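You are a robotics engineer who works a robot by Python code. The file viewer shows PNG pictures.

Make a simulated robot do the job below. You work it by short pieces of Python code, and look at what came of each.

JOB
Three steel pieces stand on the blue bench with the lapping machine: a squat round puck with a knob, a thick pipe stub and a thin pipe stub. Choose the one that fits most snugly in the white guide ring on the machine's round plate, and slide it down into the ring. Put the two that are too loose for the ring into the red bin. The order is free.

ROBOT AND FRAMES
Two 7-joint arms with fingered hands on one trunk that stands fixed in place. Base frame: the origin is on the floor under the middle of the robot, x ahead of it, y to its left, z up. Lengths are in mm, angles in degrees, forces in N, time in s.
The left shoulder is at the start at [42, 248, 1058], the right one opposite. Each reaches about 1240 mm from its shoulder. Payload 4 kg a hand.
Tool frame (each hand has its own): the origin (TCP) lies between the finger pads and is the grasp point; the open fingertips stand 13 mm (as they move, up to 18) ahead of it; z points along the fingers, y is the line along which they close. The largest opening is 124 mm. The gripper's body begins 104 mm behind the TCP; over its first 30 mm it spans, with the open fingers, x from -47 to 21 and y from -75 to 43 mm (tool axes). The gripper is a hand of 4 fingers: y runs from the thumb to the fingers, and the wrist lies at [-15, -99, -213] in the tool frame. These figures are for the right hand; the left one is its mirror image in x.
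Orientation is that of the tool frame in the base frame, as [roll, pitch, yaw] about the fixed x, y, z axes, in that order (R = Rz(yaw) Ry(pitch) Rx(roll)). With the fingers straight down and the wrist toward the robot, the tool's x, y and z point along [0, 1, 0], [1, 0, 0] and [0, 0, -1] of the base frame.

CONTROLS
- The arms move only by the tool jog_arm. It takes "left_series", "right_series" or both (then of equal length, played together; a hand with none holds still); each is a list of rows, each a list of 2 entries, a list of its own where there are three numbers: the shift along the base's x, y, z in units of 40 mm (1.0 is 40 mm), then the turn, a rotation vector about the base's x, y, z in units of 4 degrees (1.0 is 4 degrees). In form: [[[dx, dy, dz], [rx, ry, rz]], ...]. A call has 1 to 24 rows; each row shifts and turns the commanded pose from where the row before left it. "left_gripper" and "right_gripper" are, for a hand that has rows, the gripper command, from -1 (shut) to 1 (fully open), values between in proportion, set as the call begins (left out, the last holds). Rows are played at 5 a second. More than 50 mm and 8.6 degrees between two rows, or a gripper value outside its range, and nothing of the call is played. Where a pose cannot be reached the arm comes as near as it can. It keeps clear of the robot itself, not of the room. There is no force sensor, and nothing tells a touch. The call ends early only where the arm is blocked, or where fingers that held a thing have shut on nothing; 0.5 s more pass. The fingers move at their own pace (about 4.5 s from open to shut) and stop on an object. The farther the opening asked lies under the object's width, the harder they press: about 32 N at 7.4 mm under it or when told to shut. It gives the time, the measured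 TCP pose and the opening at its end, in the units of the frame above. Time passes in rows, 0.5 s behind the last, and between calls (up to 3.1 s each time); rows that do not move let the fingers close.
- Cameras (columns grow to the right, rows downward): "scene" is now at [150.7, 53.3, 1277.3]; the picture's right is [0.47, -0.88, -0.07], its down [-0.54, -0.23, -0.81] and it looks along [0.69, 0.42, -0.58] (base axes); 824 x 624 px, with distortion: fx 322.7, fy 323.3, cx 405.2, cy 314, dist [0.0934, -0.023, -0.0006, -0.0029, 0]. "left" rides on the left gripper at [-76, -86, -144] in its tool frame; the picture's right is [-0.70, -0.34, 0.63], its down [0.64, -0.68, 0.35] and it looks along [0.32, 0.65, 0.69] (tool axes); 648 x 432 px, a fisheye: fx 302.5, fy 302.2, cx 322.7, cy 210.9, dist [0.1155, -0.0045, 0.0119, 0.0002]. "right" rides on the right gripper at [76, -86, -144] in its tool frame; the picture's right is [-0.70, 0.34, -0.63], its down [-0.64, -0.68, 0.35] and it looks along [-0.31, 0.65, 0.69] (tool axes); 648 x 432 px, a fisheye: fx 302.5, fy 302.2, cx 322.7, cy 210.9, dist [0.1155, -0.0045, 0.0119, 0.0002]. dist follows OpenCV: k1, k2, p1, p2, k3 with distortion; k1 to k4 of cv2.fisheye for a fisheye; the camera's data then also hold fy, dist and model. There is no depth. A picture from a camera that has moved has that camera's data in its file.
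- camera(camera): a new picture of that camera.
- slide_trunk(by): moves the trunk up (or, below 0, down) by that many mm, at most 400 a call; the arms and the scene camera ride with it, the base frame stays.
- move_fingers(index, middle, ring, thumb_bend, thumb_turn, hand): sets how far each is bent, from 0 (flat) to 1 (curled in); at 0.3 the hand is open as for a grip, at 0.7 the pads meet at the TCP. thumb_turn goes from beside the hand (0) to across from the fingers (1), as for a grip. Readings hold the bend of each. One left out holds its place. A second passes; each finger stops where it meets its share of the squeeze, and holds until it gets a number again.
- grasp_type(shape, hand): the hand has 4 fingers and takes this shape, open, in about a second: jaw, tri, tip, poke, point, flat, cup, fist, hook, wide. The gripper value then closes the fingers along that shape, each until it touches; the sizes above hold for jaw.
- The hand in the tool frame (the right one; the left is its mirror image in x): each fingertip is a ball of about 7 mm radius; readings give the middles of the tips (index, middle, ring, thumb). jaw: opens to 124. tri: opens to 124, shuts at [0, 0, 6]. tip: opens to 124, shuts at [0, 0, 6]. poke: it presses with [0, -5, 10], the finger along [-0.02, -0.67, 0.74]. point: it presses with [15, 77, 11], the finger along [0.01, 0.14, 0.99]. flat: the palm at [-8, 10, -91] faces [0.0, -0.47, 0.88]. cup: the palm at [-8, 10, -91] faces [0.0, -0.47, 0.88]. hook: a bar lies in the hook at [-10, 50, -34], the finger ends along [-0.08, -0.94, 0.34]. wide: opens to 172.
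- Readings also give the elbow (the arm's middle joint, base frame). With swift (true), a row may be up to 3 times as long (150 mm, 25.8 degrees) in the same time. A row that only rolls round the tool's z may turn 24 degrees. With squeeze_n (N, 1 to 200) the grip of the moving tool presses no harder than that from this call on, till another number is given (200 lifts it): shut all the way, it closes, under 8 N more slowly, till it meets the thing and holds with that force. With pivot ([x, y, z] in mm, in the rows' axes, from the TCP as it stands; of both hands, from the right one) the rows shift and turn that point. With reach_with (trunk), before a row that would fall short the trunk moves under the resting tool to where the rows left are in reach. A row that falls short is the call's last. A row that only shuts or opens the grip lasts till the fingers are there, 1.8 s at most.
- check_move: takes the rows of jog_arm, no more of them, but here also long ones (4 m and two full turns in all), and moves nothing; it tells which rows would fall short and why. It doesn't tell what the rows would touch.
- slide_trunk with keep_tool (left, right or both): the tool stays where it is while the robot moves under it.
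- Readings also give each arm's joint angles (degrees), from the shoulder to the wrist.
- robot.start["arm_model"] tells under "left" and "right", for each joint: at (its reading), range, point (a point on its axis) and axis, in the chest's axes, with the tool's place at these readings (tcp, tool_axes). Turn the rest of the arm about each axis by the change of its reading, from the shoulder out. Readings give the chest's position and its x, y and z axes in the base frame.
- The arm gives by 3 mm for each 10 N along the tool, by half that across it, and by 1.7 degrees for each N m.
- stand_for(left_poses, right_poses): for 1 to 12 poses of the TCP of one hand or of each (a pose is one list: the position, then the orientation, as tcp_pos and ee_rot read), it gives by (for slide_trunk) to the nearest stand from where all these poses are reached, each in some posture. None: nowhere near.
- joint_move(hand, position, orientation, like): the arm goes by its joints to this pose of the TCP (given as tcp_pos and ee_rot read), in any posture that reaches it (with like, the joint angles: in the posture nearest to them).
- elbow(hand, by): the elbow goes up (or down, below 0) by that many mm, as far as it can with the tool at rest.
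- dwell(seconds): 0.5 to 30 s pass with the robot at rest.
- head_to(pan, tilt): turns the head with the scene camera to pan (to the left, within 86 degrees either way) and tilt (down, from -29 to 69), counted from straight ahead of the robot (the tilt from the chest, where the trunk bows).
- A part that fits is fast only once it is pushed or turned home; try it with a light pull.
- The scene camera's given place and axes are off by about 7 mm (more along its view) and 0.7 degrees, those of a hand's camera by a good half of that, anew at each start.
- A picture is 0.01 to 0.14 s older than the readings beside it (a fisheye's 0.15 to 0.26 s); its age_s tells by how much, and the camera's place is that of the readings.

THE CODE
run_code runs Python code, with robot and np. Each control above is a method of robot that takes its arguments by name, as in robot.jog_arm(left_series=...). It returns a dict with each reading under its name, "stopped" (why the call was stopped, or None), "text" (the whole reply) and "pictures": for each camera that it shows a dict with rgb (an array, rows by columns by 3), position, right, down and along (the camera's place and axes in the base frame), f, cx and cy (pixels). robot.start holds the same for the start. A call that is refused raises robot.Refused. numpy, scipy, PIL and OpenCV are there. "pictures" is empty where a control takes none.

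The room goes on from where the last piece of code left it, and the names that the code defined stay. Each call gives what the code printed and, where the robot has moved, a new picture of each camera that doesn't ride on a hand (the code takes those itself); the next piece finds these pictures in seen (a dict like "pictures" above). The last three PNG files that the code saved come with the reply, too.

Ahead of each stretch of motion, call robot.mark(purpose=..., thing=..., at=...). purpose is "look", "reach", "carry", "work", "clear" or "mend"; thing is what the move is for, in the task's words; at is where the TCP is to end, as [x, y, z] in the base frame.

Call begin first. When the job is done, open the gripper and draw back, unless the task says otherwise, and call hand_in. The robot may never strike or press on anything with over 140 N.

Request:
begin()

```text
The code runs in /workdir/runs/start0.
time_s: 0.0
left_tcp_pos: [518.3, 750.2, 1262.2]
left_ee_rot: [-179.9, 0.0, 89.9]
left_grip_width: 123.6
left_shape: jaw
left_bend: [0.3, 0.3, 0.3, 0.3, 0.98]
left_fingertips: [[-8.2, 69.0, 5.4], [8.6, 68.9, 5.0], [25.8, 70.4, 0.0], [-0.1, -69.0, 1.4]]
left_joint angles: [19.5, 98.7, 31.5, 90.0, 97.6, -94.4, 4.4]
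left_elbow: [56.6, 754.0, 1162.0]
right_tcp_pos: [885.0, 81.5, 1215.4]
right_ee_rot: [-179.9, 0.1, 90.0]
right_grip_width: 123.8
right_shape: jaw
right_bend: [0.3, 0.3, 0.3, 0.3, 0.98]
right_fingertips: [[8.4, 69.9, 4.9], [-9.2, 68.3, 5.1], [-25.8, 70.8, -0.1], [-1.2, -69.2, 1.2]]
right_joint angles: [123.9, 10.7, -86.1, 65.3, -101.5, 86.2, -125.3]
right_elbow: [510.0, -308.1, 1277.6]
trunk travel left (down, up): [-222.0, 256.0]
chest position: [8.2, 4.0, 1062.6]
chest axes: [[0.9869, -0.0007, -0.1611], [0.0, 1.0, -0.0046], [0.1611, 0.0046, 0.9869]]
head pan, tilt: [28.7, 27.5]
at 0 s; pictures: scene
```

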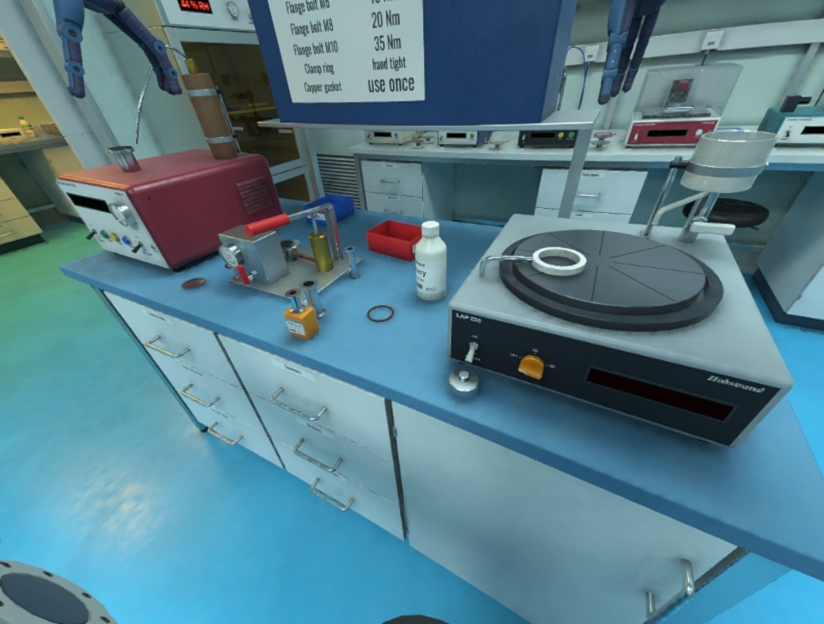

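```python
import cv2, json
from PIL import Image
print(robot.start.keys())
print(robot.start['arm_model'])
s=robot.start['pictures']['scene']
print({k:v for k,v in s.items() if k!='rgb'})
P0={}
for c in ['scene','left','right']:
    r=robot.camera(camera=c)
    P0[c]=r['pictures'][c]
    print({k:v for k,v in P0[c].items() if k!='rgb'})
def save(img,name,scale=1,box=None):
    a=img
    if box: a=a[box[1]:box[3],box[0]:box[2]]
    a=cv2.resize(a,None,fx=scale,fy=scale,interpolation=cv2.INTER_CUBIC)
    Image.fromarray(a).save(name)
save(P0['scene']['rgb'],'a.png',4,(200,180,500,420))
save(P0['left']['rgb'],'b.png',2)
save(P0['right']['rgb'],'c.png',2)
```

```text
dict_keys(['stopped', 'text', 'time_s', 'left_tcp_pos', 'left_ee_rot', 'left_grip_width', 'left_shape', 'left_bend', 'left_fingertips', 'left_joint angles', 'left_elbow', 'right_tcp_pos', 'right_ee_rot', 'right_grip_width', 'right_shape', 'right_bend', 'right_fingertips', 'right_joint angles', 'right_elbow', 'trunk travel left (down, up)', 'chest position', 'chest axes', 'head pan, tilt', 'pictures', 'arm_model'])
{'left': {'at': [19.48, 98.67, 31.47, 89.99, 97.56, -94.44, 4.38], 'range': [[-66.0, 170.0], [-23.0, 147.0], [-147.0, 147.0], [2.0, 144.0], [-164.0, 164.0], [-115.0, 115.0], [-172.0, 172.0]], 'point': [[34.6, 157.8, 2.1], [34.6, 243.1, 2.5], [26.5, 397.3, 25.4], [30.7, 753.8, 107.0], [125.3, 777.4, 231.1], [330.5, 750.8, 483.6], [370.3, 751.1, 445.7]], 'axis': [[0.0007, -1.0, -0.0046], [0.9412, -0.0008, 0.3378], [0.0517, -0.9879, -0.1465], [0.7761, 0.132, -0.6166], [-0.6285, 0.0817, -0.7735], [-0.0509, -0.9967, -0.0639], [-0.7252, -0.0072, 0.6885]], 'slides': [False, False, False, False, False, False, False], 'tcp': [463.3, 737.6, 289.5], 'tool_axes': [[-0.0018, 1.0, 0.0086], [0.9863, 0.0003, 0.1648],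 [0.1647, 0.0087, -0.9863]]}, 'right': {'at': [123.94, 10.7, -86.15, 65.27, -101.51, 86.22, -125.34], 'range': [[-66.0, 170.0], [-23.0, 147.0], [-147.0, 147.0], [2.0, 144.0], [-164.0, 164.0], [-115.0, 115.0], [-172.0, 172.0]], 'point': [[34.9, -167.7, 0.7], [34.9, -253.0, 0.3], [161.7, -282.2, 86.3], [461.8, -314.6, 293.1], [555.2, -211.2, 367.2], [700.2, 53.7, 491.2], [740.1, 54.0, 453.4]], 'axis': [[0.0007, -1.0, -0.0046], [0.5622, 0.0042, -0.827], [0.8128, -0.1875, 0.5516], [-0.5712, -0.0702, 0.8178], [0.4441, 0.8115, 0.3798], [-0.5624, 0.5825, -0.5869], [0.7252, 0.0065, -0.6885]], 'slides': [False, False, False, False, False, False, False], 'tcp': [833.0, 70.4, 297.4], 'tool_axes': [[-0.0013, 1.0, 0.0082], [0.9863, -0.0001, 0.1648], [0.1648, 0.0083, -0.9863]]}}
{'position': array([ 150.7,   53.3, 1277.3]), 'right': array([ 0.4744, -0.8772, -0.0734]), 'down': array([-0.543 , -0.226 , -0.8087]), 'along': array([ 0.6929,  0.4235, -0.5836]), 'f': 322.7, 'cx': 405.2, 'cy': 314.0, 'fy': 323.3, 'dist': array([ 0.0934, -0.023 , -0.0006, -0.0029,  0.    ]), 'model': 'radial', 'age_s': 0.049}
{'position': array([ 150.7,   53.3, 1277.3]), 'right': array([ 0.4744, -0.8772, -0.0734]), 'down': array([-0.543 , -0.226 , -0.8087]), 'along': array([ 0.6929,  0.4235, -0.5836]), 'f': 322.7, 'cx': 405.2, 'cy': 314.0, 'fy': 323.3, 'dist': array([ 0.0934, -0.023 , -0.0006, -0.0029,  0.    ]), 'model': 'radial', 'age_s': 0.049}
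{'position': array([ 430.9,  674.8, 1407.2]), 'right': array([-0.337 , -0.6965, -0.6335]), 'down': array([-0.6808,  0.645 , -0.347 ]), 'along': array([ 0.6503,  0.3143, -0.6916]), 'f': 302.5, 'cx': 322.7, 'cy': 210.9, 'fy': 302.2, 'dist': array([ 0.1155, -0.0045,  0.0119,  0.0002]), 'model': 'fisheye', 'age_s': 0.182}
{'position': array([ 797.3,  160. , 1360.4]), 'right': array([ 0.3366, -0.6956,  0.6348]), 'down': array([-0.682 , -0.6449, -0.3451]), 'along': array([ 0.6494, -0.3167, -0.6914]), 'f': 302.5, 'cx': 322.7, 'cy': 210.9, 'fy': 302.2, 'dist': array([ 0.1155, -0.0045,  0.0119,  0.0002]), 'model': 'fisheye', 'age_s': 0.205}
at 0 s; pictures: a.png, b.png, c.png
```

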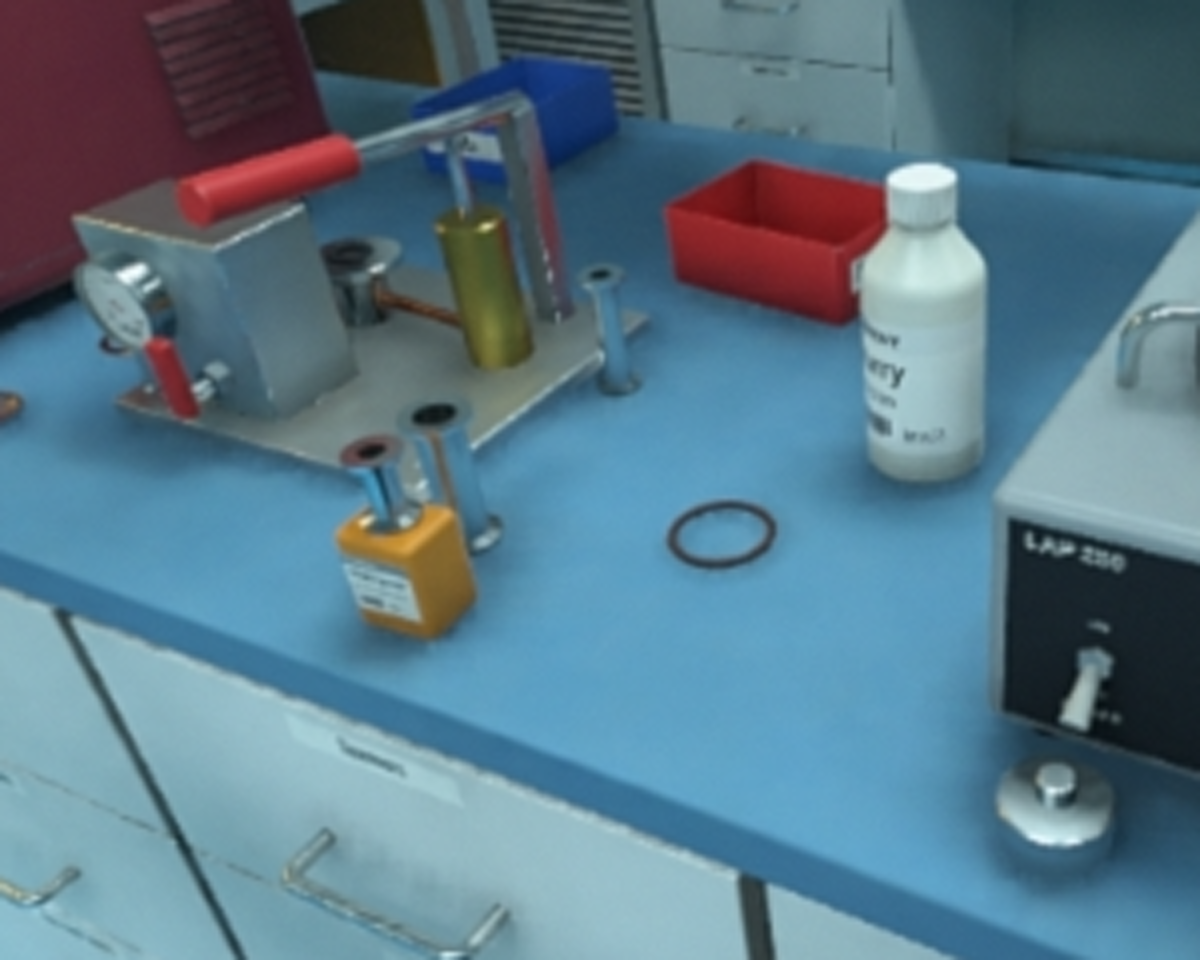

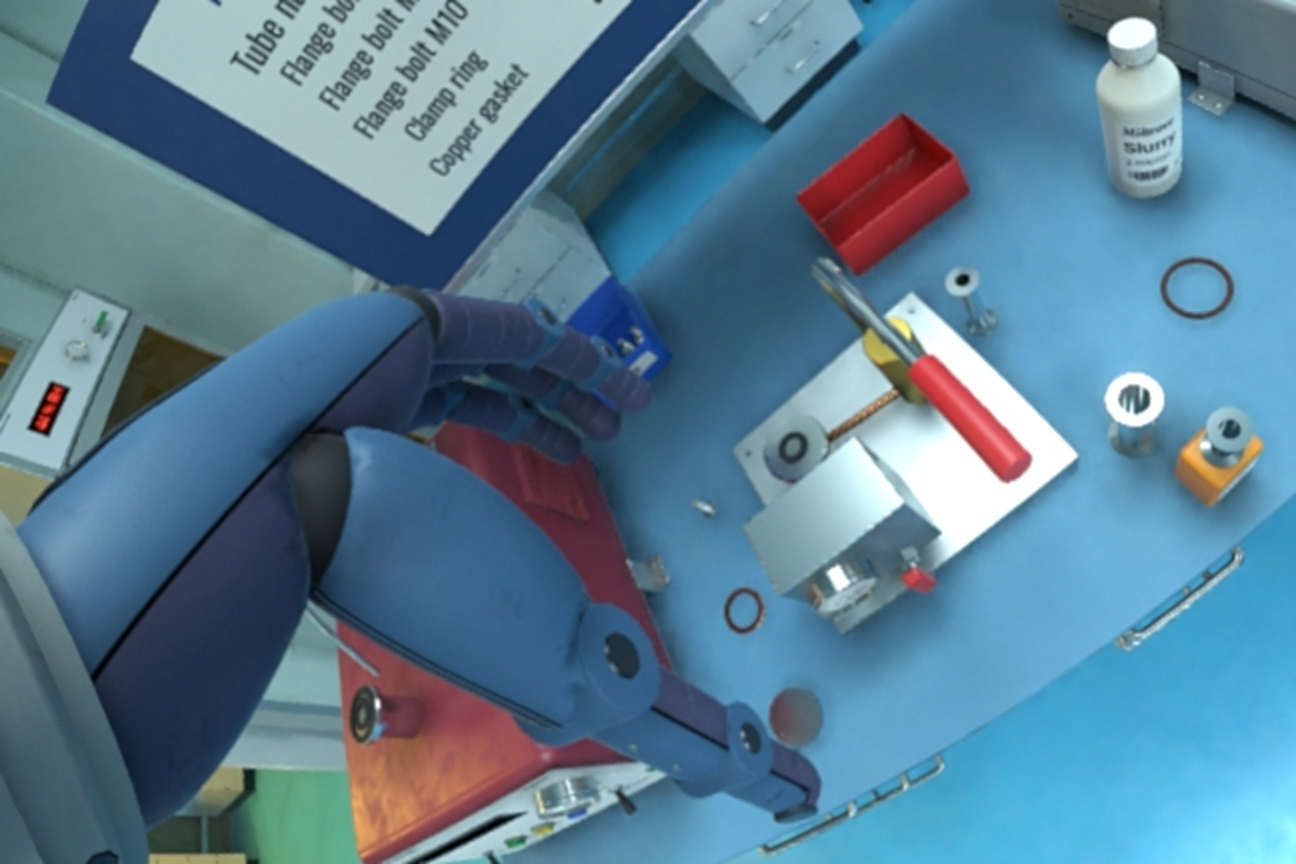

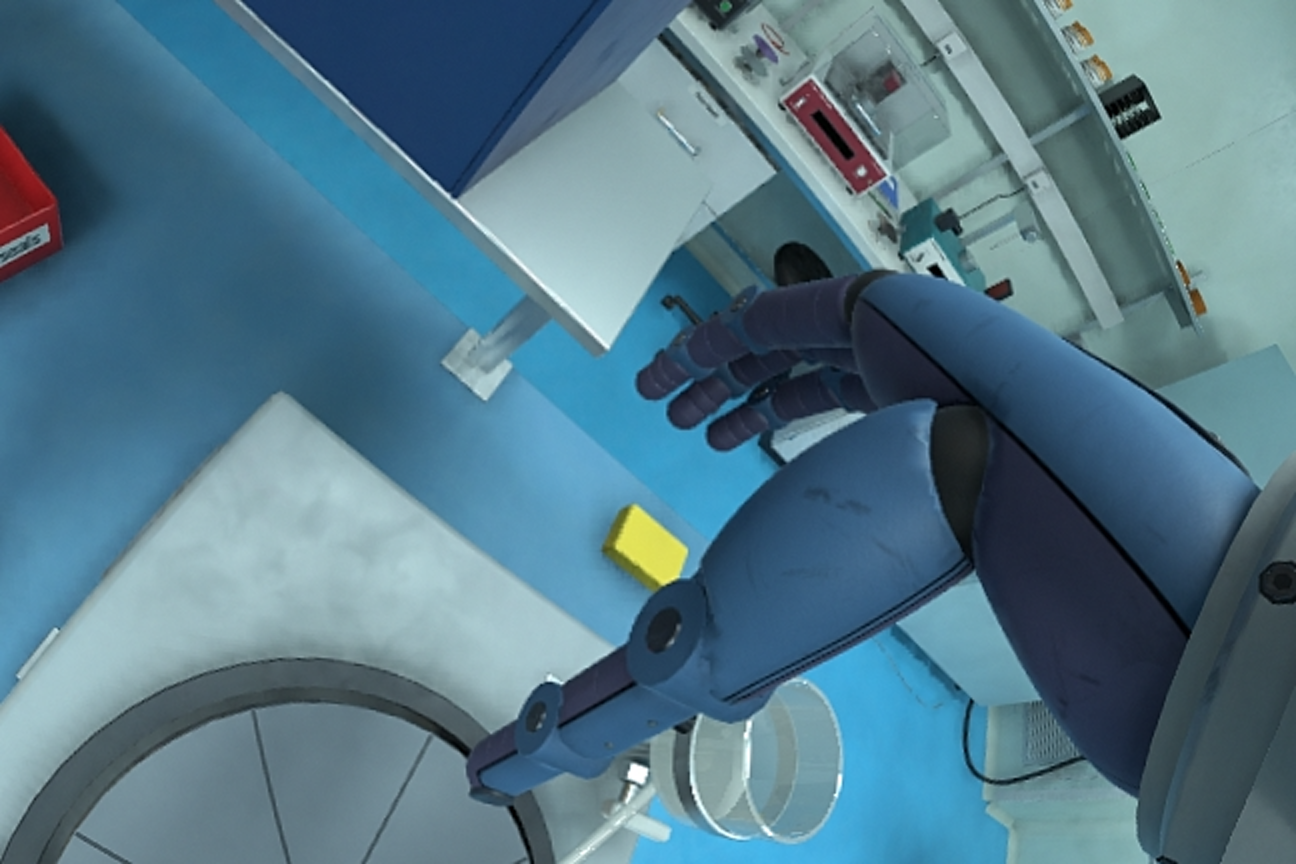

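```python
from scipy.spatial.transform import Rotation as Rot
from scipy.optimize import least_squares
def Kof(p): return np.array([[p['f'],0,p['cx']],[0,p.get('fy',p['f']),p['cy']],[0,0,1.]])
def Rof(p):
    R=np.array([p['right'],p['down'],p['along']]).T
    u,_,vt=np.linalg.svd(R); return u@vt
def ray(p,uv):
    uv=np.array(uv,float).reshape(-1,1,2)
    if p['model']=='fisheye': n=cv2.fisheye.undistortPoints(uv,Kof(p),np.array(p['dist'],float))
    else: n=cv2.undistortPointsIter(uv,Kof(p),np.array(p['dist'],float),None,None,(3,100,1e-9))
    n=n.reshape(-1,2); d=np.c_[n,np.ones(len(n))]@Rof(p).T
    d/=np.linalg.norm(d,axis=1)[:,None]
    return d[0] if len(d)==1 else d
def proj(p,X):
    X=np.array(X,float).reshape(-1,3); c=(X-p['position'])@Rof(p)
    if p['model']=='fisheye':
        r=np.hypot(c[:,0],c[:,1]); th=np.arctan2(r,c[:,2]); k=p['dist']
        td=th*(1+k[0]*th**2+k[1]*th**4+k[2]*th**6+k[3]*th**8)
        uv=np.c_[p['f']*td*c[:,0]/r+p['cx'],p['fy']*td*c[:,1]/r+p['cy']]
    else:
        uv=cv2.projectPoints(c.reshape(-1,1,3),np.zeros(3),np.zeros(3),Kof(p),np.array(p['dist'],float))[0].reshape(-1,2)
    return uv[0] if len(uv)==1 else uv
def onz(p,uv,z):
    d=ray(p,uv); o=np.array(p['position'])
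    if d.ndim==1: return o+d*(z-o[2])/d[2]
    return o+d*((z-o[2])/d[:,2])[:,None]
def tri(obs):
    A=np.zeros((3,3));b=np.zeros(3);L=[]
    for p,uv in obs:
        d=ray(p,uv);M=np.eye(3)-np.outer(d,d);A+=M;b+=M@p['position'];L.append((M,p['position']))
    X=np.linalg.solve(A,b)
    return X,[np.linalg.norm(M@(X-o)) for M,o in L]
def crop(p,box,scale,name,pts=None,step=10,curves=None):
    img=p['rgb'] if isinstance(p,dict) else p
    x0,y0,x1,y1=box
    a=cv2.resize(np.ascontiguousarray(img[y0:y1,x0:x1]),None,fx=scale,fy=scale,interpolation=cv2.INTER_CUBIC)
    T=lambda u,v:(int(round((u-x0+.5)*scale-.5)),int(round((v-y0+.5)*scale-.5)))
    for u in range((x0//step+1)*step,x1,step):
        X=T(u,0)[0]; cv2.line(a,(X,0),(X,8),(255,255,0),1); cv2.putText(a,str(u),(X-12,20),0,.4,(255,255,0),1)
    for v in range((y0//step+1)*step,y1,step):
        Y=T(0,v)[1]; cv2.line(a,(0,Y),(8,Y),(255,255,0),1); cv2.putText(a,str(v),(10,Y+4),0,.4,(255,255,0),1)
    if pts is not None:
        for u,v in np.array(pts).reshape(-1,2): cv2.circle(a,T(u,v),2,(255,0,255),-1)
    if curves is not None:
        for c in curves:
            for u,v in c: cv2.circle(a,T(u,v),1,(0,255,0),-1)
    Image.fromarray(a).save(name)
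np.set_printoptions(precision=2,suppress=True)
S=P0['scene'];Lc=P0['left'];Rc=P0['right']
crop(S,(270,205,460,345),6,'a.png')
crop(Lc,(380,0,648,270),4,'b.png')
crop(S,(430,220,620,410),6,'c.png')
```

```text
at 0 s; pictures: a.png, b.png, c.png
```

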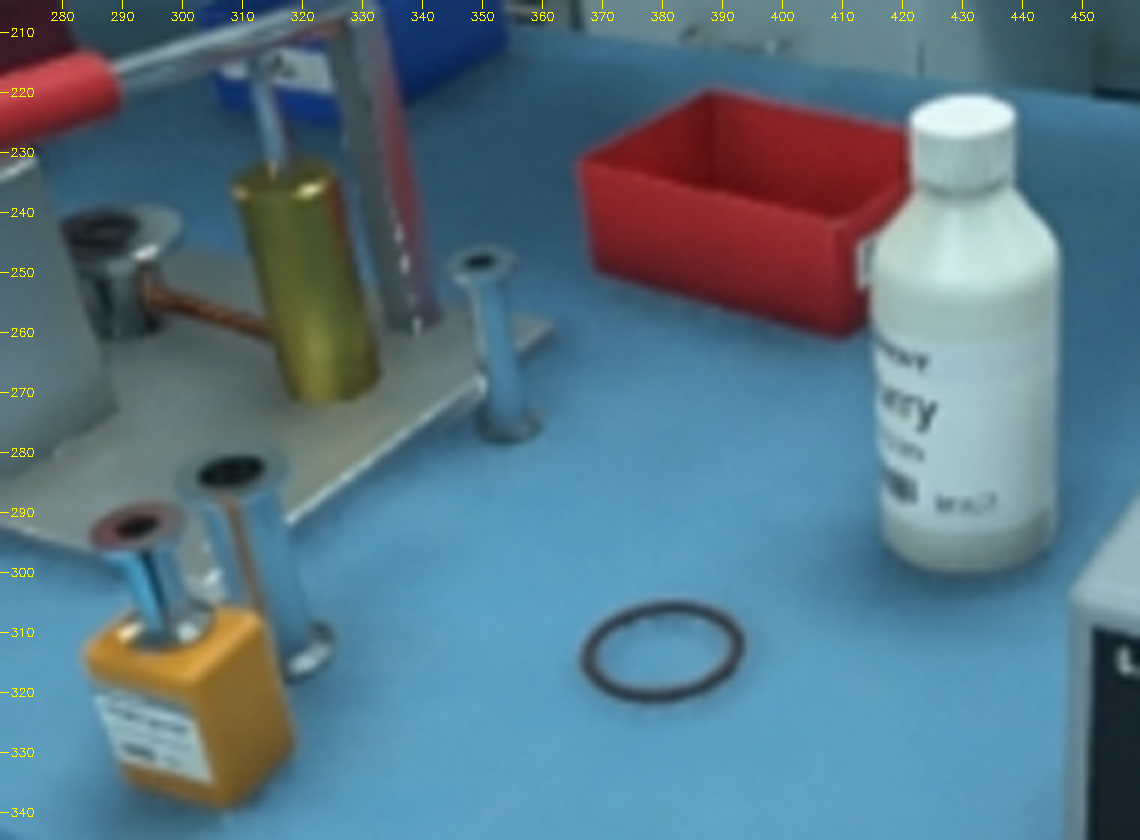

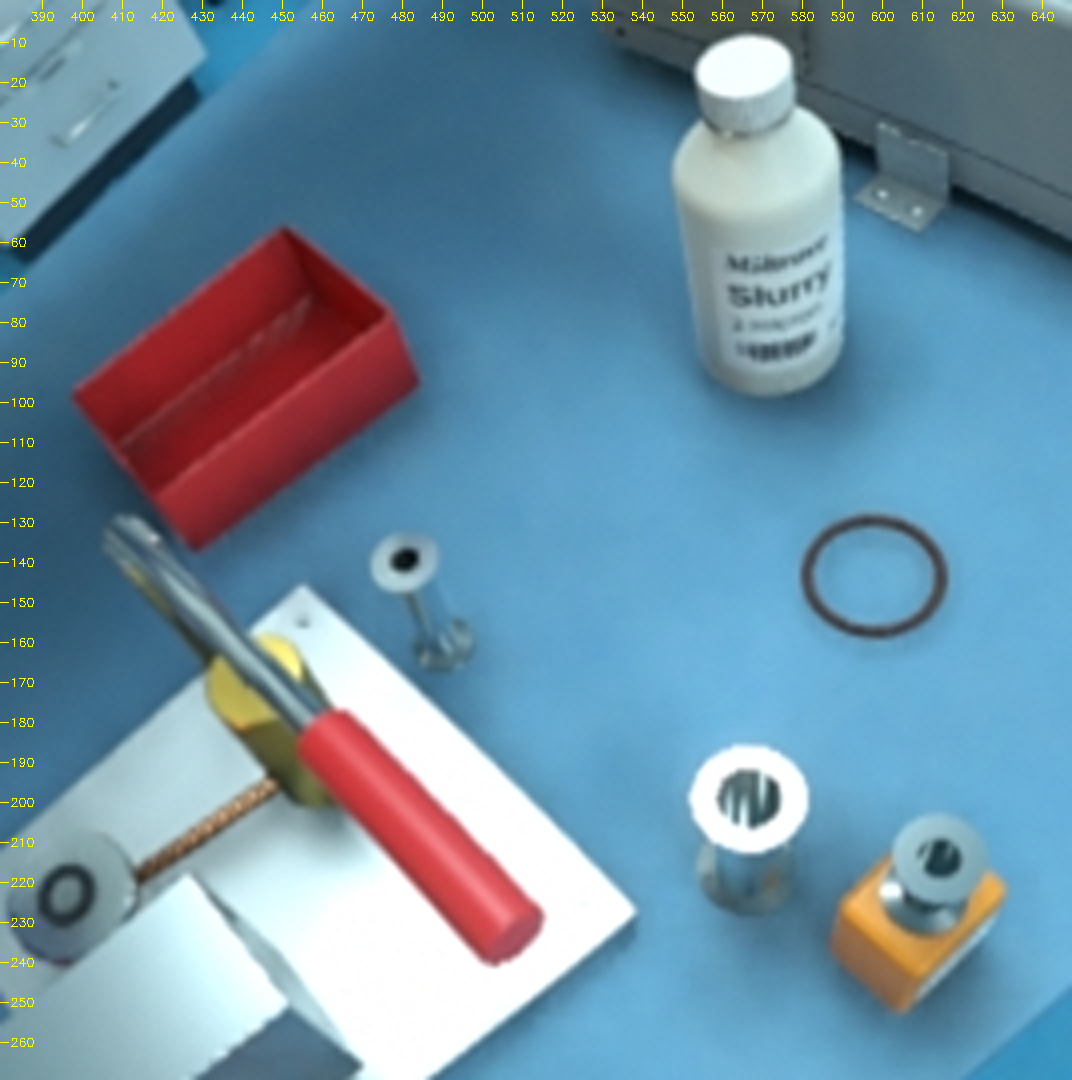

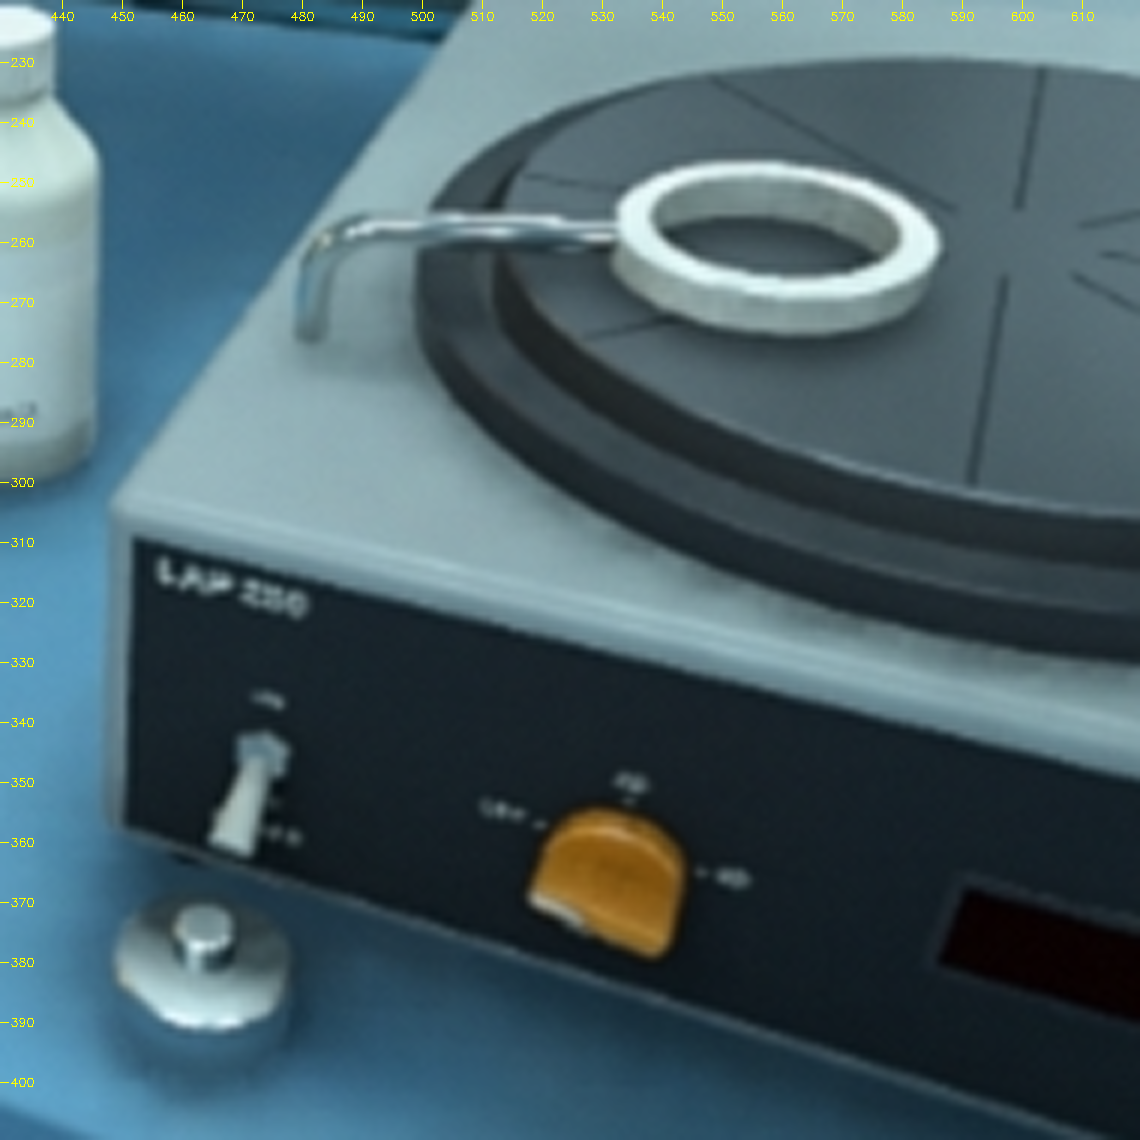

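```python
pairs={'oring':((380,313),(598,143.3)),
'thin_top':((349.7,248.3),(480.4,139.5)),
'thin_bot':((354.5,275.3),(490,160.3)),
'thick_top':((308,283),(566.6,199)),
'thick_bot':((317,312.5),(566,217.5)),
'gauge_top':((292.3,292.4),(614.2,213.8)),
'bottle_top':((430,224),(565.5,17)),
'bin_nl':((366,231.7),(418.5,124.3)),
'bin_fl':((388,219.8),(397.5,98.3)),
'bin_nr':((409,241.3),(477,77.5)),
'bin_nr_b':((410,260.8),(484.3,95)),
'bin_nl_b':((368.7,250),(428,137.3)),
'plate_corner':((362,258.5),(455.3,145.7)),
'red_handle_end':((250,229.5),(508.5,234)),
}
T={}
for k,(a,b) in pairs.items():
    X,e=tri([(S,a),(Lc,b)]);T[k]=X;print(k,X,np.round(e,1))
crop(Rc,(0,0,400,432),2.5,'a.png',step=20)
crop(S,(440,100,824,460),3,'b.png',step=20)
crop(S,(200,170,380,330),6,'c.png',step=10)
```

```text
oring [620.27 405.36 866.12] [0.3 0.3]
thin_top [737.94 557.77 944.34] [0.9 0.9]
thin_bot [737.22 557.91 868.63] [0.4 0.4]
thick_top [564.25 538.79 943.74] [0.9 0.9]
thick_bot [564.38 538.91 866.7 ] [1.7 1.7]
gauge_top [502.24 515.42 962.36] [0.7 0.7]
bottle_top [ 739.53  334.87 1030.7 ] [1.7 1.7]
bin_nl [881.41 608.73 925.52] [1.5 1.5]
bin_fl [986.11 595.91 925.77] [1. 1.]
bin_nr [864.93 457.29 925.69] [0.2 0.2]
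bin_nr_b [864.12 457.71 868.95] [0.3 0.3]
bin_nl_b [883.34 609.18 869.02] [0.2 0.2]
plate_corner [811.64 583.76 877.72] [1. 1.]
red_handle_end [ 549.02  642.02 1049.65] [3.8 3.8]
at 0 s; pictures: a.png, b.png, c.png
```

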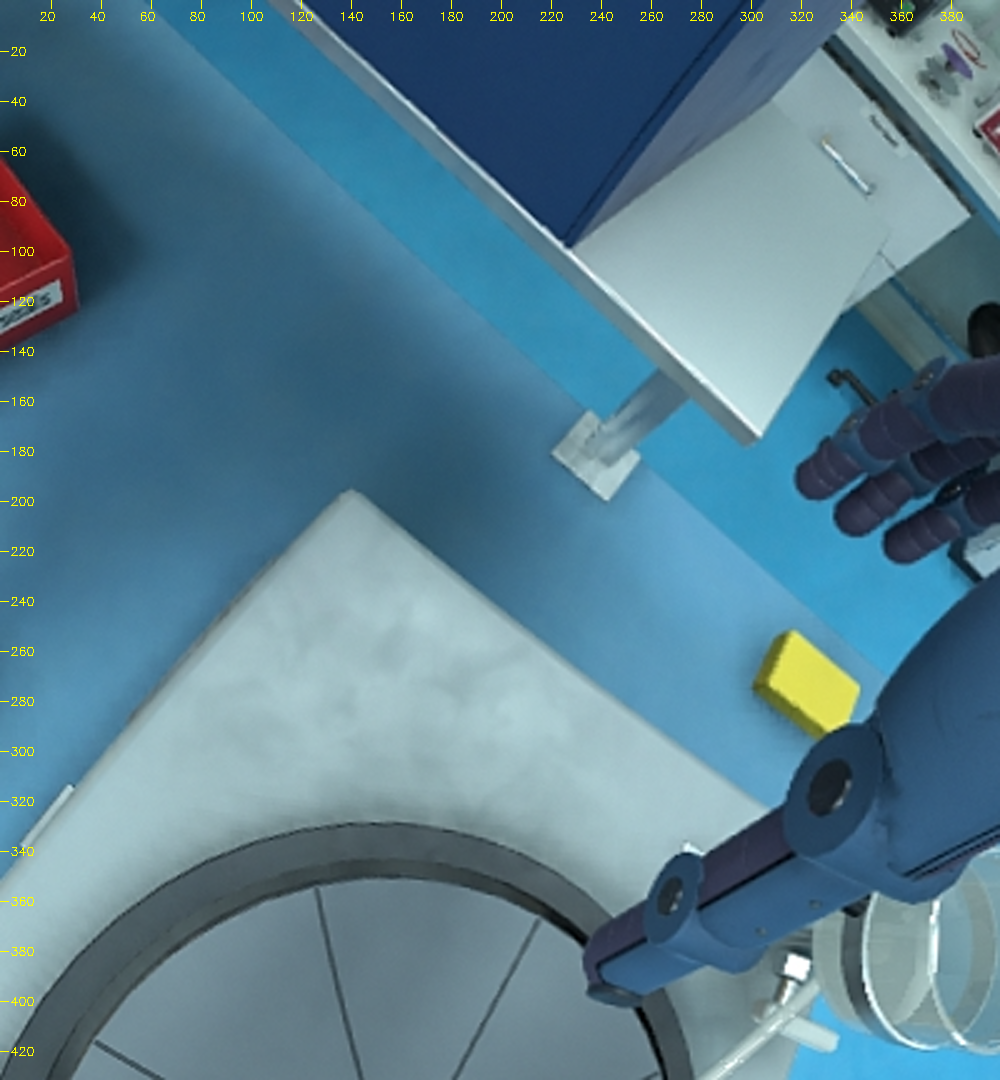

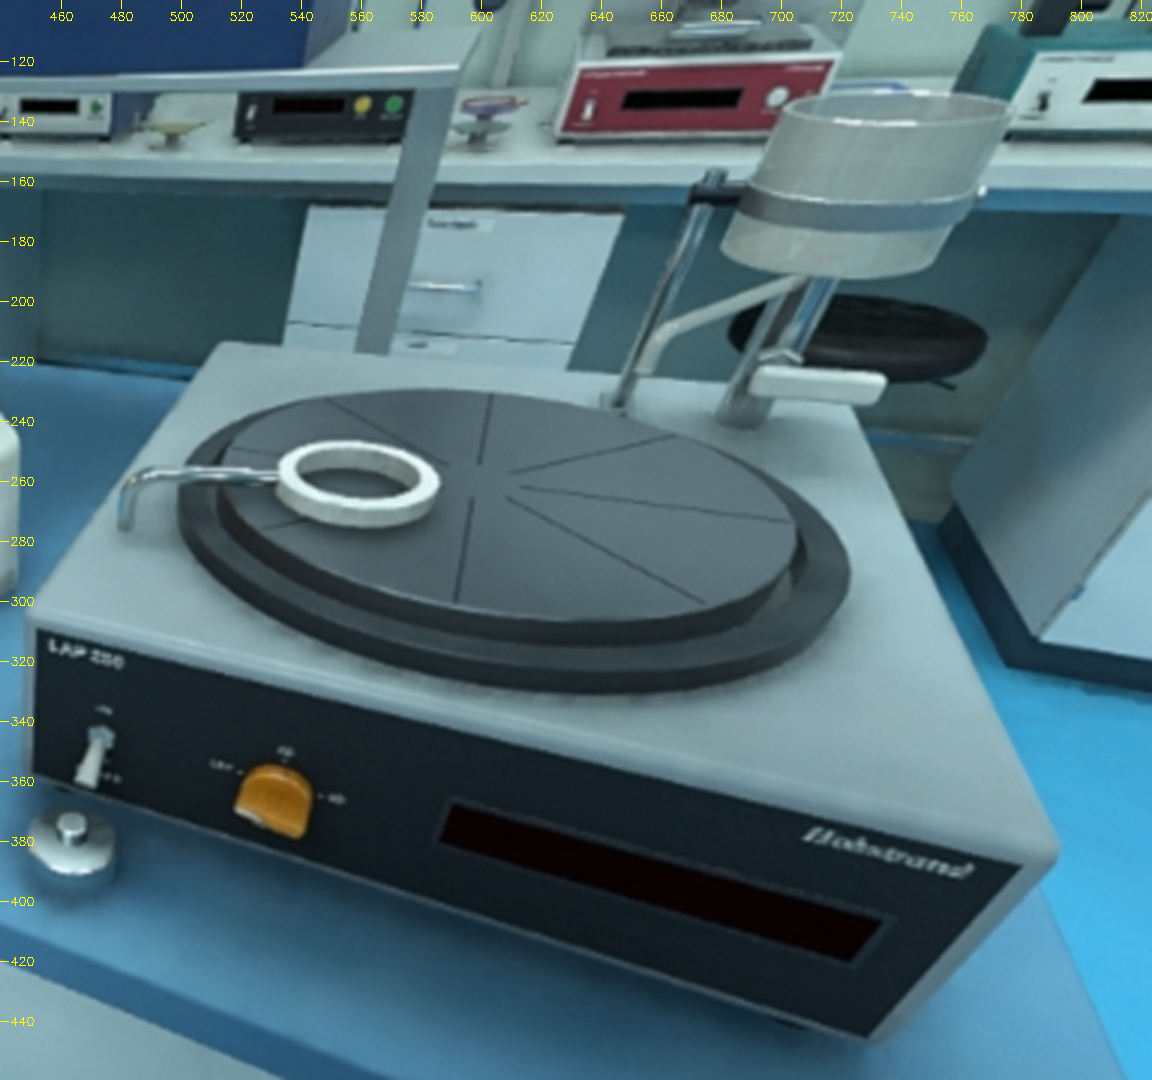

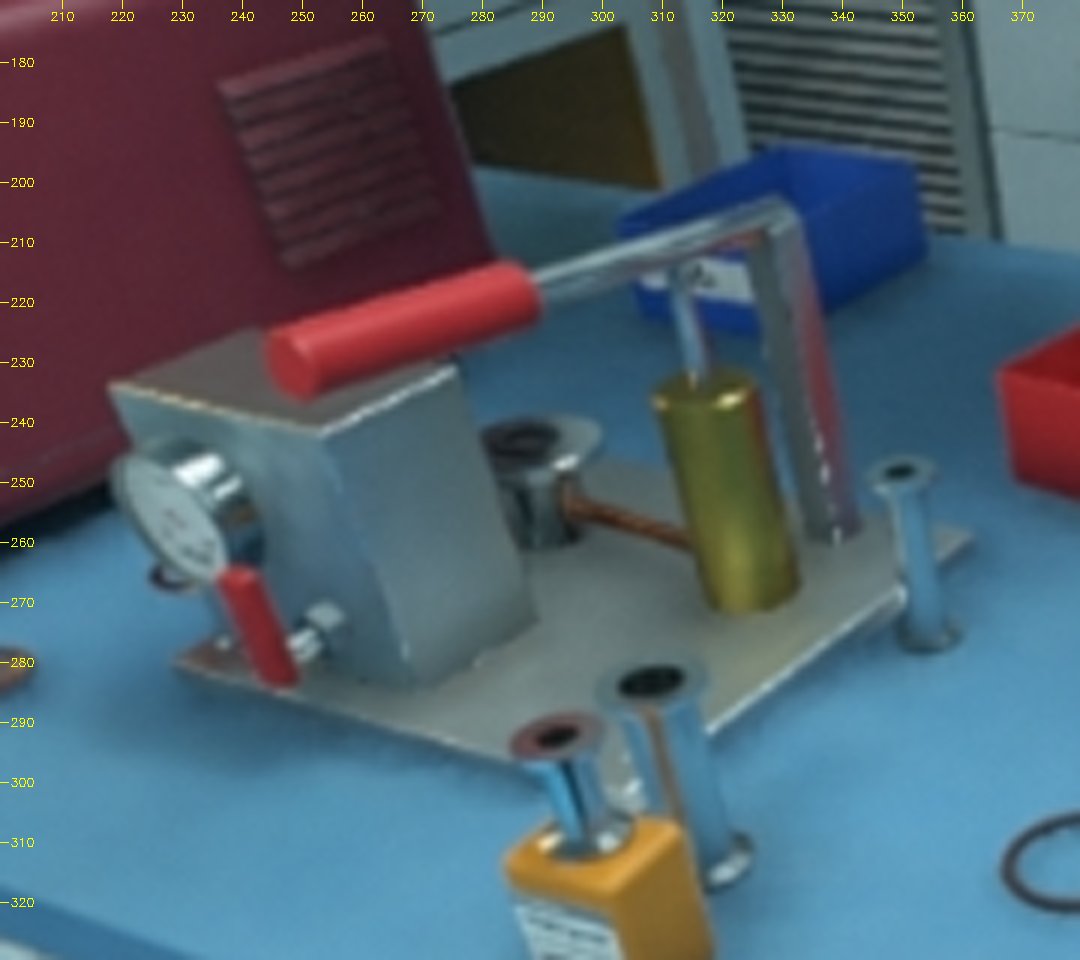

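```python
for k,(a,b) in {'mach_fl':((513,213.7),(140,195.5)),'shelf_corner':((593,121),(304.5,174)),'board_corner':((540,122.5),(227,98)),
  'g1':((548,232.3),(126,354.5)),'g2':((603.3,230.7),(215.5,366.5)),'g0':((517,249),(37,416))}.items():
    X,e=tri([(S,a),(Rc,b)]);T[k]=X;print(k,X,np.round(e,1))
X,e=tri([(Lc,(450.7,55.7)),(Rc,(28,101))]);print('bin_fr',X,e)
for k,(a,b) in {'pump_top':((329,203.5),(410,132)),'red_handle_start':((286,218),(461,184)),'board_l':((289,122),(200,137)),'paper_bl':((292,103),(66,29)),'paper_br':((425,100),(215,117)), 'plate_nr':((304,302),(538.5,227))}.items():
    X,e=tri([(S,a),(Lc,b)]);T[k]=X;print(k,X,np.round(e,1))
zb=865
def fitc(P):
    P=np.array(P)[:,:2];A=np.c_[2*P,np.ones(len(P))];b=(P**2).sum(1);s=np.linalg.lstsq(A,b,rcond=None)[0]
    r=np.sqrt(s[2]+s[0]**2+s[1]**2);return s[:2],2*r,np.std(np.linalg.norm(P-s[:2],axis=1))
print('thick',fitc(onz(Lc,[(551.7,199),(581.5,199),(566.6,185.7),(566.6,212.3)],944)))
print('thin',fitc(onz(Lc,[(472,140.5),(489,139.5),(480.6,132.7),(480.4,147.3)],944)))
for z in (880,890,895,900): print('puck',z,fitc(onz(S,[(448.7,379.5),(478,381),(463.5,368.7),(464,391.2)],z)))
for z in (1010,1020,1030,1040): print('ring',z,fitc(onz(S,[(538,256),(580,259.3),(557,249.3),(561,266.3)],z)),fitc(onz(S,[(532,256),(586.5,260),(557,246.3),(561,269.3)],z)))
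crop(S,(435,330,495,410),13,'a.png',step=5)
crop(S,(525,235,595,285),15,'b.png',step=5)
```

```text
mach_fl [955.55 217.32 991.07] [2.5 2.5]
shelf_corner [1001.35   99.97 1165.58] [4.4 4.4]
board_corner [ 998.29  198.22 1169.44] [4.1 4.1]
g1 [ 801.63  119.07 1015.19] [4. 4.]
g2 [ 839.13   29.98 1012.23] [3.6 3.6]
g0 [ 712.93  155.28 1015.55] [4. 4.]
bin_fr [970.93 444.07 925.51] [np.float64(3.2602040781354993), np.float64(3.2602040781353265)]
pump_top [ 786.9   640.71 1029.48] [3.2 3.2]
red_handle_start [ 644.07  642.71 1040.83] [3.1 3.1]
board_l [1056.55  968.17 1182.48] [10.6 10.6]
paper_bl [ 764.88  739.34 1349.74] [127. 127.]
paper_br [1537.39  904.32 1117.65] [176.2 176.2]
plate_nr [577.81 584.65 876.24] [0. 0.]
thick (array([563.67, 539.32]), np.float64(40.68335170910495), np.float64(0.09680479375949974))
thin (array([736.53, 558.76]), np.float64(29.811791343864744), np.float64(0.04256980483174703))
puck 880 (array([500.26, 168.83]), np.float64(47.14350150637968), np.float64(0.4085553923818644))
puck 890 (array([491.46, 165.93]), np.float64(45.956904438519864), np.float64(0.39827209531702706))
puck 895 (array([487.06, 164.47]), np.float64(45.36360590459041), np.float64(0.3931304467846521))
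puck 900 (array([482.66, 163.02]), np.float64(44.77030737064394), np.float64(0.3879887982522549))
ring 1010 (array([712.83,  82.76]), np.float64(63.82694291449944), np.float64(0.04859631871277526)) (array([714.03,  83.04]), np.float64(84.8073487850456), np.float64(1.0139968559951493))
ring 1020 (array([691.8 ,  81.66]), np.float64(61.4391036733898), np.float64(0.04677827461584204)) (array([692.96,  81.92]), np.float64(81.63460846386567), np.float64(0.9760620690143471))
ring 1030 (array([670.77,  80.56]), np.float64(59.05126443229068), np.float64(0.04496023051879167)) (array([671.88,  80.81]), np.float64(78.46186814268566), np.float64(0.938127282033443))
ring 1040 (array([649.74,  79.46]), np.float64(56.66342519121678), np.float64(0.04314218642179914)) (array([650.81,  79.7 ]), np.float64(75.2891278215147), np.float64(0.9001924950525949))
at 0 s; pictures: a.png, b.png
```

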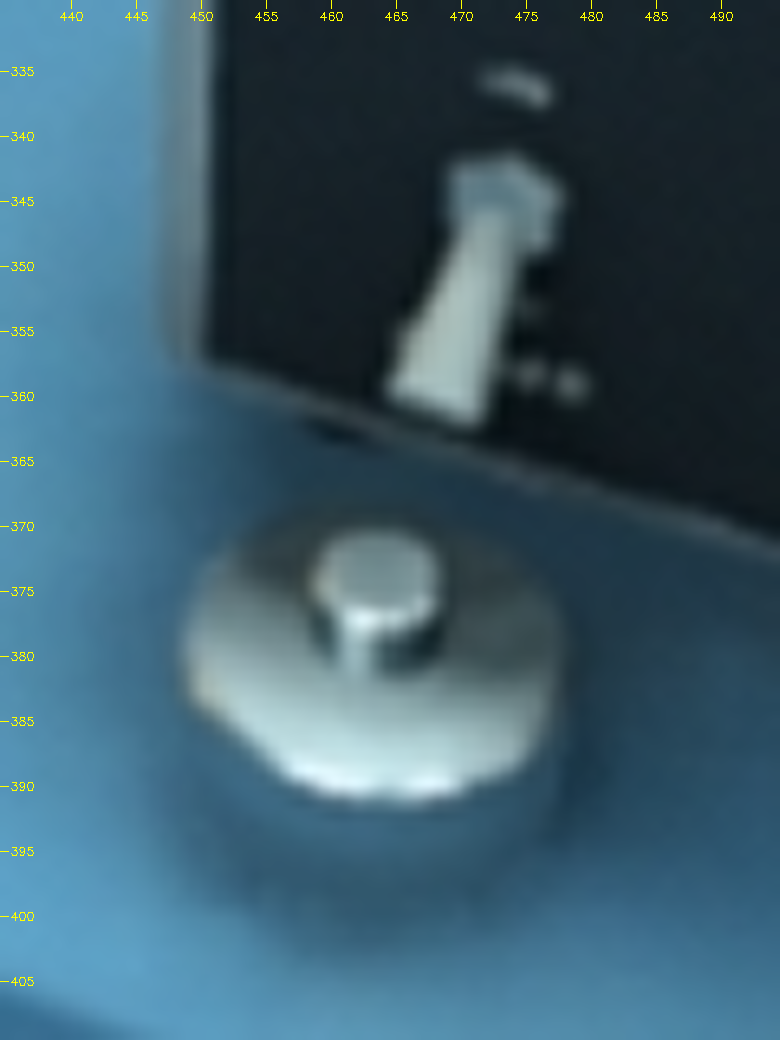

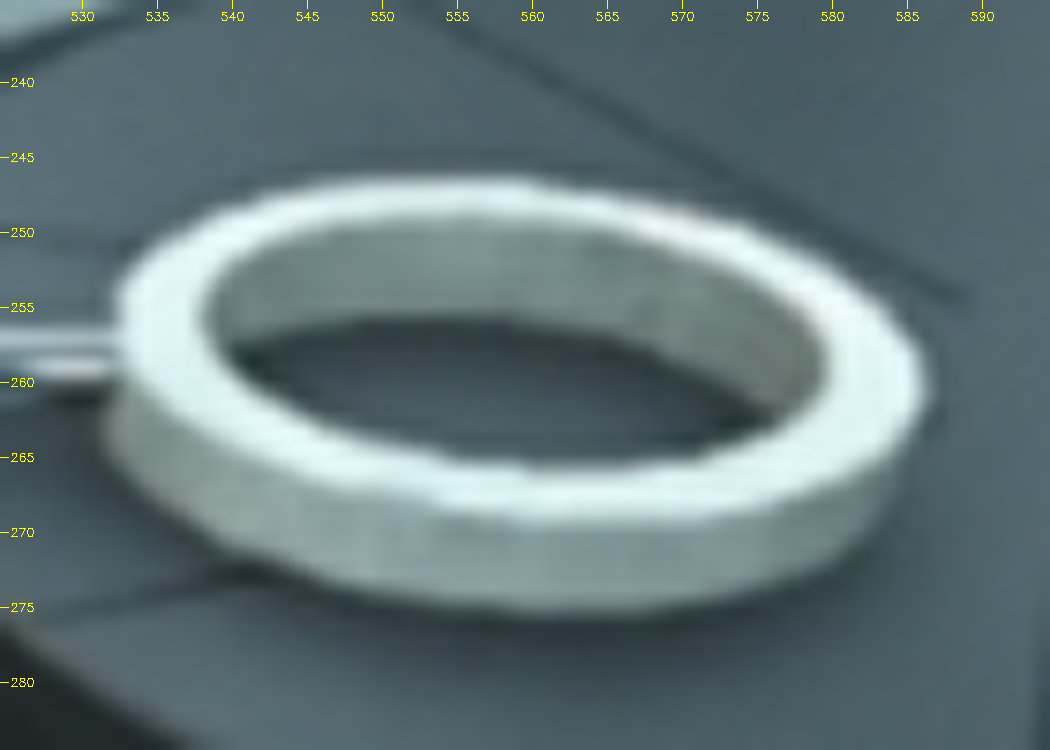

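```python
for z in (985,990,995):
    print(z,'top corners',onz(S,(448.5,303),z),onz(S,(793,383),z),onz(S,(513,213.7),z))
for z in (868,873,878):
    print(z,'bottom corners',onz(S,(448,357),z),onz(S,(731,446.5),z))
def onx(p,uv,x):
    d=ray(p,uv); o=np.array(p['position']); return o+d*(x-o[0])/d[0]
for x in (535,540,545): print('switch base',onx(S,(473,345.5),x),'tip',onx(S,(468,360),x-25),'knob',onx(S,(532,364),x))
print('bench edge',onz(S,[(430,407),(700,505),(230,335),(62,267)],865))
# image enhancement round the puck, averaged over several frames
ims=[robot.camera(camera='scene')['pictures']['scene']['rgb'].astype(float) for i in range(8)]
Sm=np.mean(ims,0)
g=Sm[355:415,435:495]; g=(g-g.min())/(np.percentile(g,85)-g.min()); 
Se=Sm.copy(); Se[355:415,435:495]=np.clip(g,0,1)*255
crop(Se.astype(np.uint8),(435,355,495,415),15,'a.png',step=5)
print(robot.start['text'])
```

```text
985 top corners [550.94 215.25 985.  ] [ 545.35 -160.43  985.  ] [972.4  218.19 985.  ]
990 top corners [544.09 212.48 990.  ] [ 538.6  -156.78  990.  ] [958.35 215.37 990.  ]
995 top corners [537.25 209.71 995.  ] [ 531.85 -153.12  995.  ] [944.29 212.55 995.  ]
868 bottom corners [550.06 215.32 868.  ] [ 547.2 -157.3  868. ]
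873 bottom corners [545.19 213.34 873.  ] [ 542.35 -154.73  873.  ]
878 bottom corners [540.31 211.37 878.  ] [ 537.51 -152.15  878.  ]
switch base [535.   166.47 925.23] tip [510.   165.62 915.7 ] knob [535.    76.68 921.32]
switch base [540.   167.94 920.65] tip [515.   167.18 910.67] knob [540.    76.99 916.69]
switch base [545.   169.41 916.07] tip [520.   168.74 905.64] knob [545.    77.29 912.06]
bench edge [[ 439.27  199.98  865.  ]
 [ 451.72 -118.2   865.  ]
 [ 433.    656.41  865.  ]
 [ 456.27 1404.58  865.  ]]
time_s: 0.0
left_tcp_pos: [518.3, 750.2, 1262.2]
left_ee_rot: [-179.9, 0.0, 89.9]
left_grip_width: 123.6
left_shape: jaw
left_bend: [0.3, 0.3, 0.3, 0.3, 0.98]
left_fingertips: [[-8.2, 69.0, 5.4], [8.6, 68.9, 5.0], [25.8, 70.4, 0.0], [-0.1, -69.0, 1.4]]
left_joint angles: [19.5, 98.7, 31.5, 90.0, 97.6, -94.4, 4.4]
left_elbow: [56.6, 754.0, 1162.0]
right_tcp_pos: [885.0, 81.5, 1215.4]
right_ee_rot: [-179.9, 0.1, 90.0]
right_grip_width: 123.8
right_shape: jaw
right_bend: [0.3, 0.3, 0.3, 0.3, 0.98]
right_fingertips: [[8.4, 69.9, 4.9], [-9.2, 68.3, 5.1], [-25.8, 70.8, -0.1], [-1.2, -69.2, 1.2]]
right_joint angles: [123.9, 10.7, -86.1, 65.3, -101.5, 86.2, -125.3]
right_elbow: [510.0, -308.1, 1277.6]
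trunk travel left (down, up): [-222.0, 256.0]
chest position: [8.2, 4.0, 1062.6]
chest axes: [[0.9869, -0.0007, -0.1611], [0.0, 1.0, -0.0046], [0.1611, 0.0046, 0.9869]]
head pan, tilt: [28.7, 27.5]
at 0 s; pictures: a.png
```

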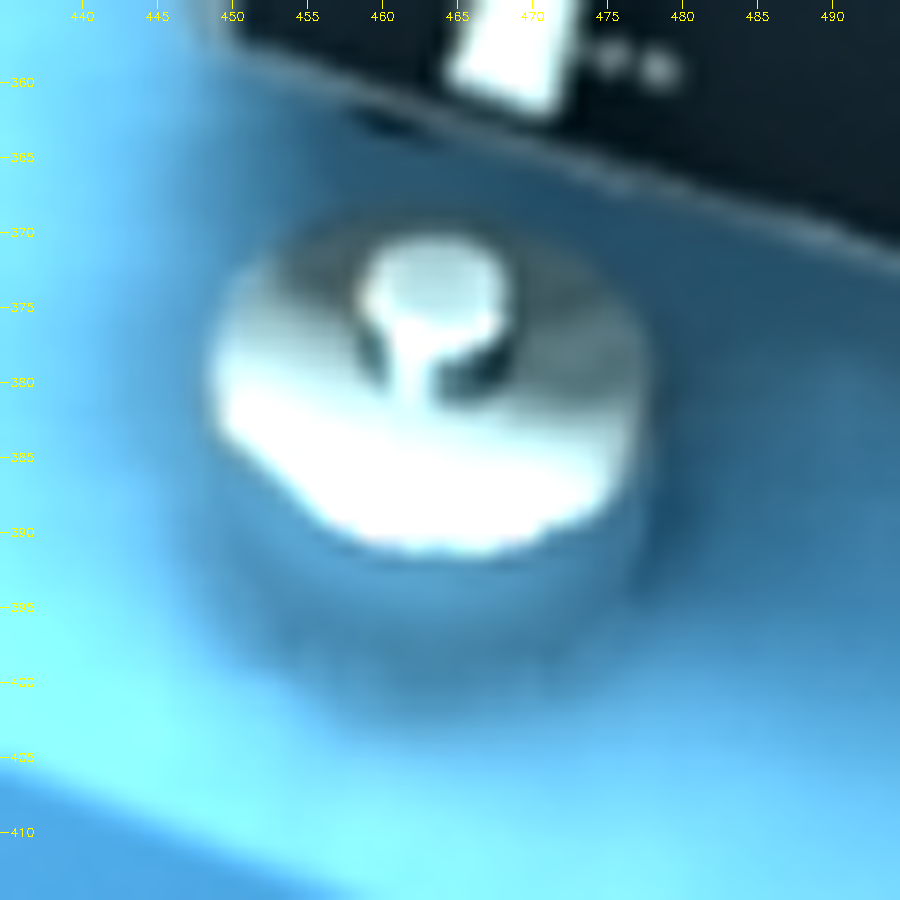

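```python
from scipy.interpolate import CubicSpline, PchipInterpolator
from scipy.spatial.transform import Slerp
ST=dict(robot.start)
def upd(r):
    for k,v in r.items():
        if k not in('pictures',): ST[k]=v
    return r
def pose(h): return np.array(ST[h+'_tcp_pos'],float),Rot.from_euler('xyz',ST[h+'_ee_rot'],degrees=True)
def down(th): return Rot.from_euler('xyz',[180,0,90+th],degrees=True)   # th: heading of tool y
def plan(p0,R0,pts,R1=None,vmax=42,wmax=7.5,blend=40,rot_span=(0,1),ramp=3,nmin=2):
    R1=R0 if R1 is None else R1
    W=[np.array(p0,float)]+[np.array(p,float) for p in pts]
    D=[W[0]]
    for i in range(1,len(W)-1):
        a,b,c=W[i-1],W[i],W[i+1]
        bl=blend[i-1] if hasattr(blend,'__len__') else blend
        la,lc=np.linalg.norm(b-a),np.linalg.norm(c-b)
        s=b+(a-b)*min(bl,la*.5)/la; e=b+(c-b)*min(bl,lc*.5)/lc
        for t in np.linspace(0,1,20): D.append((1-t)**2*s+2*t*(1-t)*b+t*t*e)
    D.append(W[-1]);D=np.array(D)
    s=np.r_[0,np.cumsum(np.linalg.norm(np.diff(D,axis=0),axis=1))];Ltot=max(s[-1],1e-6)
    rv=(R1*R0.inv()).as_rotvec()
    for n in range(nmin,80):
        w=np.array([min(1,(i+1)/(ramp+.5),(n-i)/(ramp+.5)) for i in range(n)]);u=np.r_[0,np.cumsum(w)]/w.sum()
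        Pp=np.array([np.interp(u*Ltot,s,D[:,k]) for k in range(3)]).T
        ur=np.clip((u-rot_span[0])/(rot_span[1]-rot_span[0]),0,1)
        dP=np.diff(Pp,axis=0);dR=np.degrees(np.diff(ur)[:,None]*rv)
        if np.linalg.norm(dP,axis=1).max()<=vmax and np.linalg.norm(dR,axis=1).max()<=wmax: break
    return [[(a/40).tolist(),(b/4).tolist()] for a,b in zip(dP,dR)]
def gv(w): return float(np.clip(w/62-1,-1,1))
def show(h):
    print('t',ST['time_s'],'stopped',ST['stopped'])
    for k in ['_tcp_pos','_ee_rot','_grip_width','_bend','_fingertips','_joint angles','_elbow']: print(' ',h+k,ST[h+k])
    print('  chest',ST['chest position'])
def jog(h,rows,w=None,**kw):
    a={h+'_series':rows}
    if w is not None: a[h+'_gripper']=gv(w)
    r=upd(robot.jog_arm(**a,**kw));show(h);return r
SH={'left':[],'right':[],'scene':[]}
def snap(c,n=4):
    ps=[robot.camera(camera=c)['pictures'][c] for i in range(n)]
    p=dict(ps[-1]);p['rgb']=np.mean([q['rgb'].astype(float) for q in ps],0).round().astype(np.uint8)
    if c!='scene': p['tcp'],p['R']=pose(c);p['tips']=np.array(ST[c+'_fingertips'])
    SH[c].append(p);return p
for c,p in (('left',Lc),('right',Rc)):
    p['tcp'],p['R']=pose(c);p['tips']=np.array(ST[c+'_fingertips']);SH[c].append(p)
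p,R=pose('right')
rows=plan(p,R,[(480,150,1130),(470,165,990)],down(90),blend=110,rot_span=(0,.85))
print(len(rows));print(robot.check_move(right_series=rows)['text'])
print(robot.check_move(right_series=rows+[[[17/40,0,-85/40],[0,0,0]],[[-17/40,0,185/40],[0,0,0]],[[205/40,-85/40,0],[0,0,0]],[[0,0,-1],[0,0,0]]])['text'])
print(robot.stand_for(right_poses=[[487,165,905,180,0,180],[675,81,1055,180,0,150]],left_poses=[[564,539,925,180,0,70],[737,558,925,180,0,90],[925,560,925,180,0,83],[922,495,925,180,0,83]])['text'])
```

```text
17
every row is in reach
right fingertips at the last pose, as now bent (base frame): [[459.0, 233.0, 987.0], [476.0, 233.0, 987.0], [493.0, 234.0, 992.0], [467.0, 95.0, 990.0]]
right hand would fall short: row 20, 21 (row 20: joint 7 at its end (1 is at the shoulder); short by 165.0 mm and 1.0 degrees; another posture of the arm reaches the last pose; with reach_with the robot looks for a place from which the rows are in reach)
right fingertips at the last pose, as now bent (base frame): [[664.0, 148.0, 1047.0], [681.0, 148.0, 1047.0], [698.0, 149.0, 1052.0], [672.0, 10.0, 1050.0]]
by: 0.0
at 0 s; pictures: scene
```

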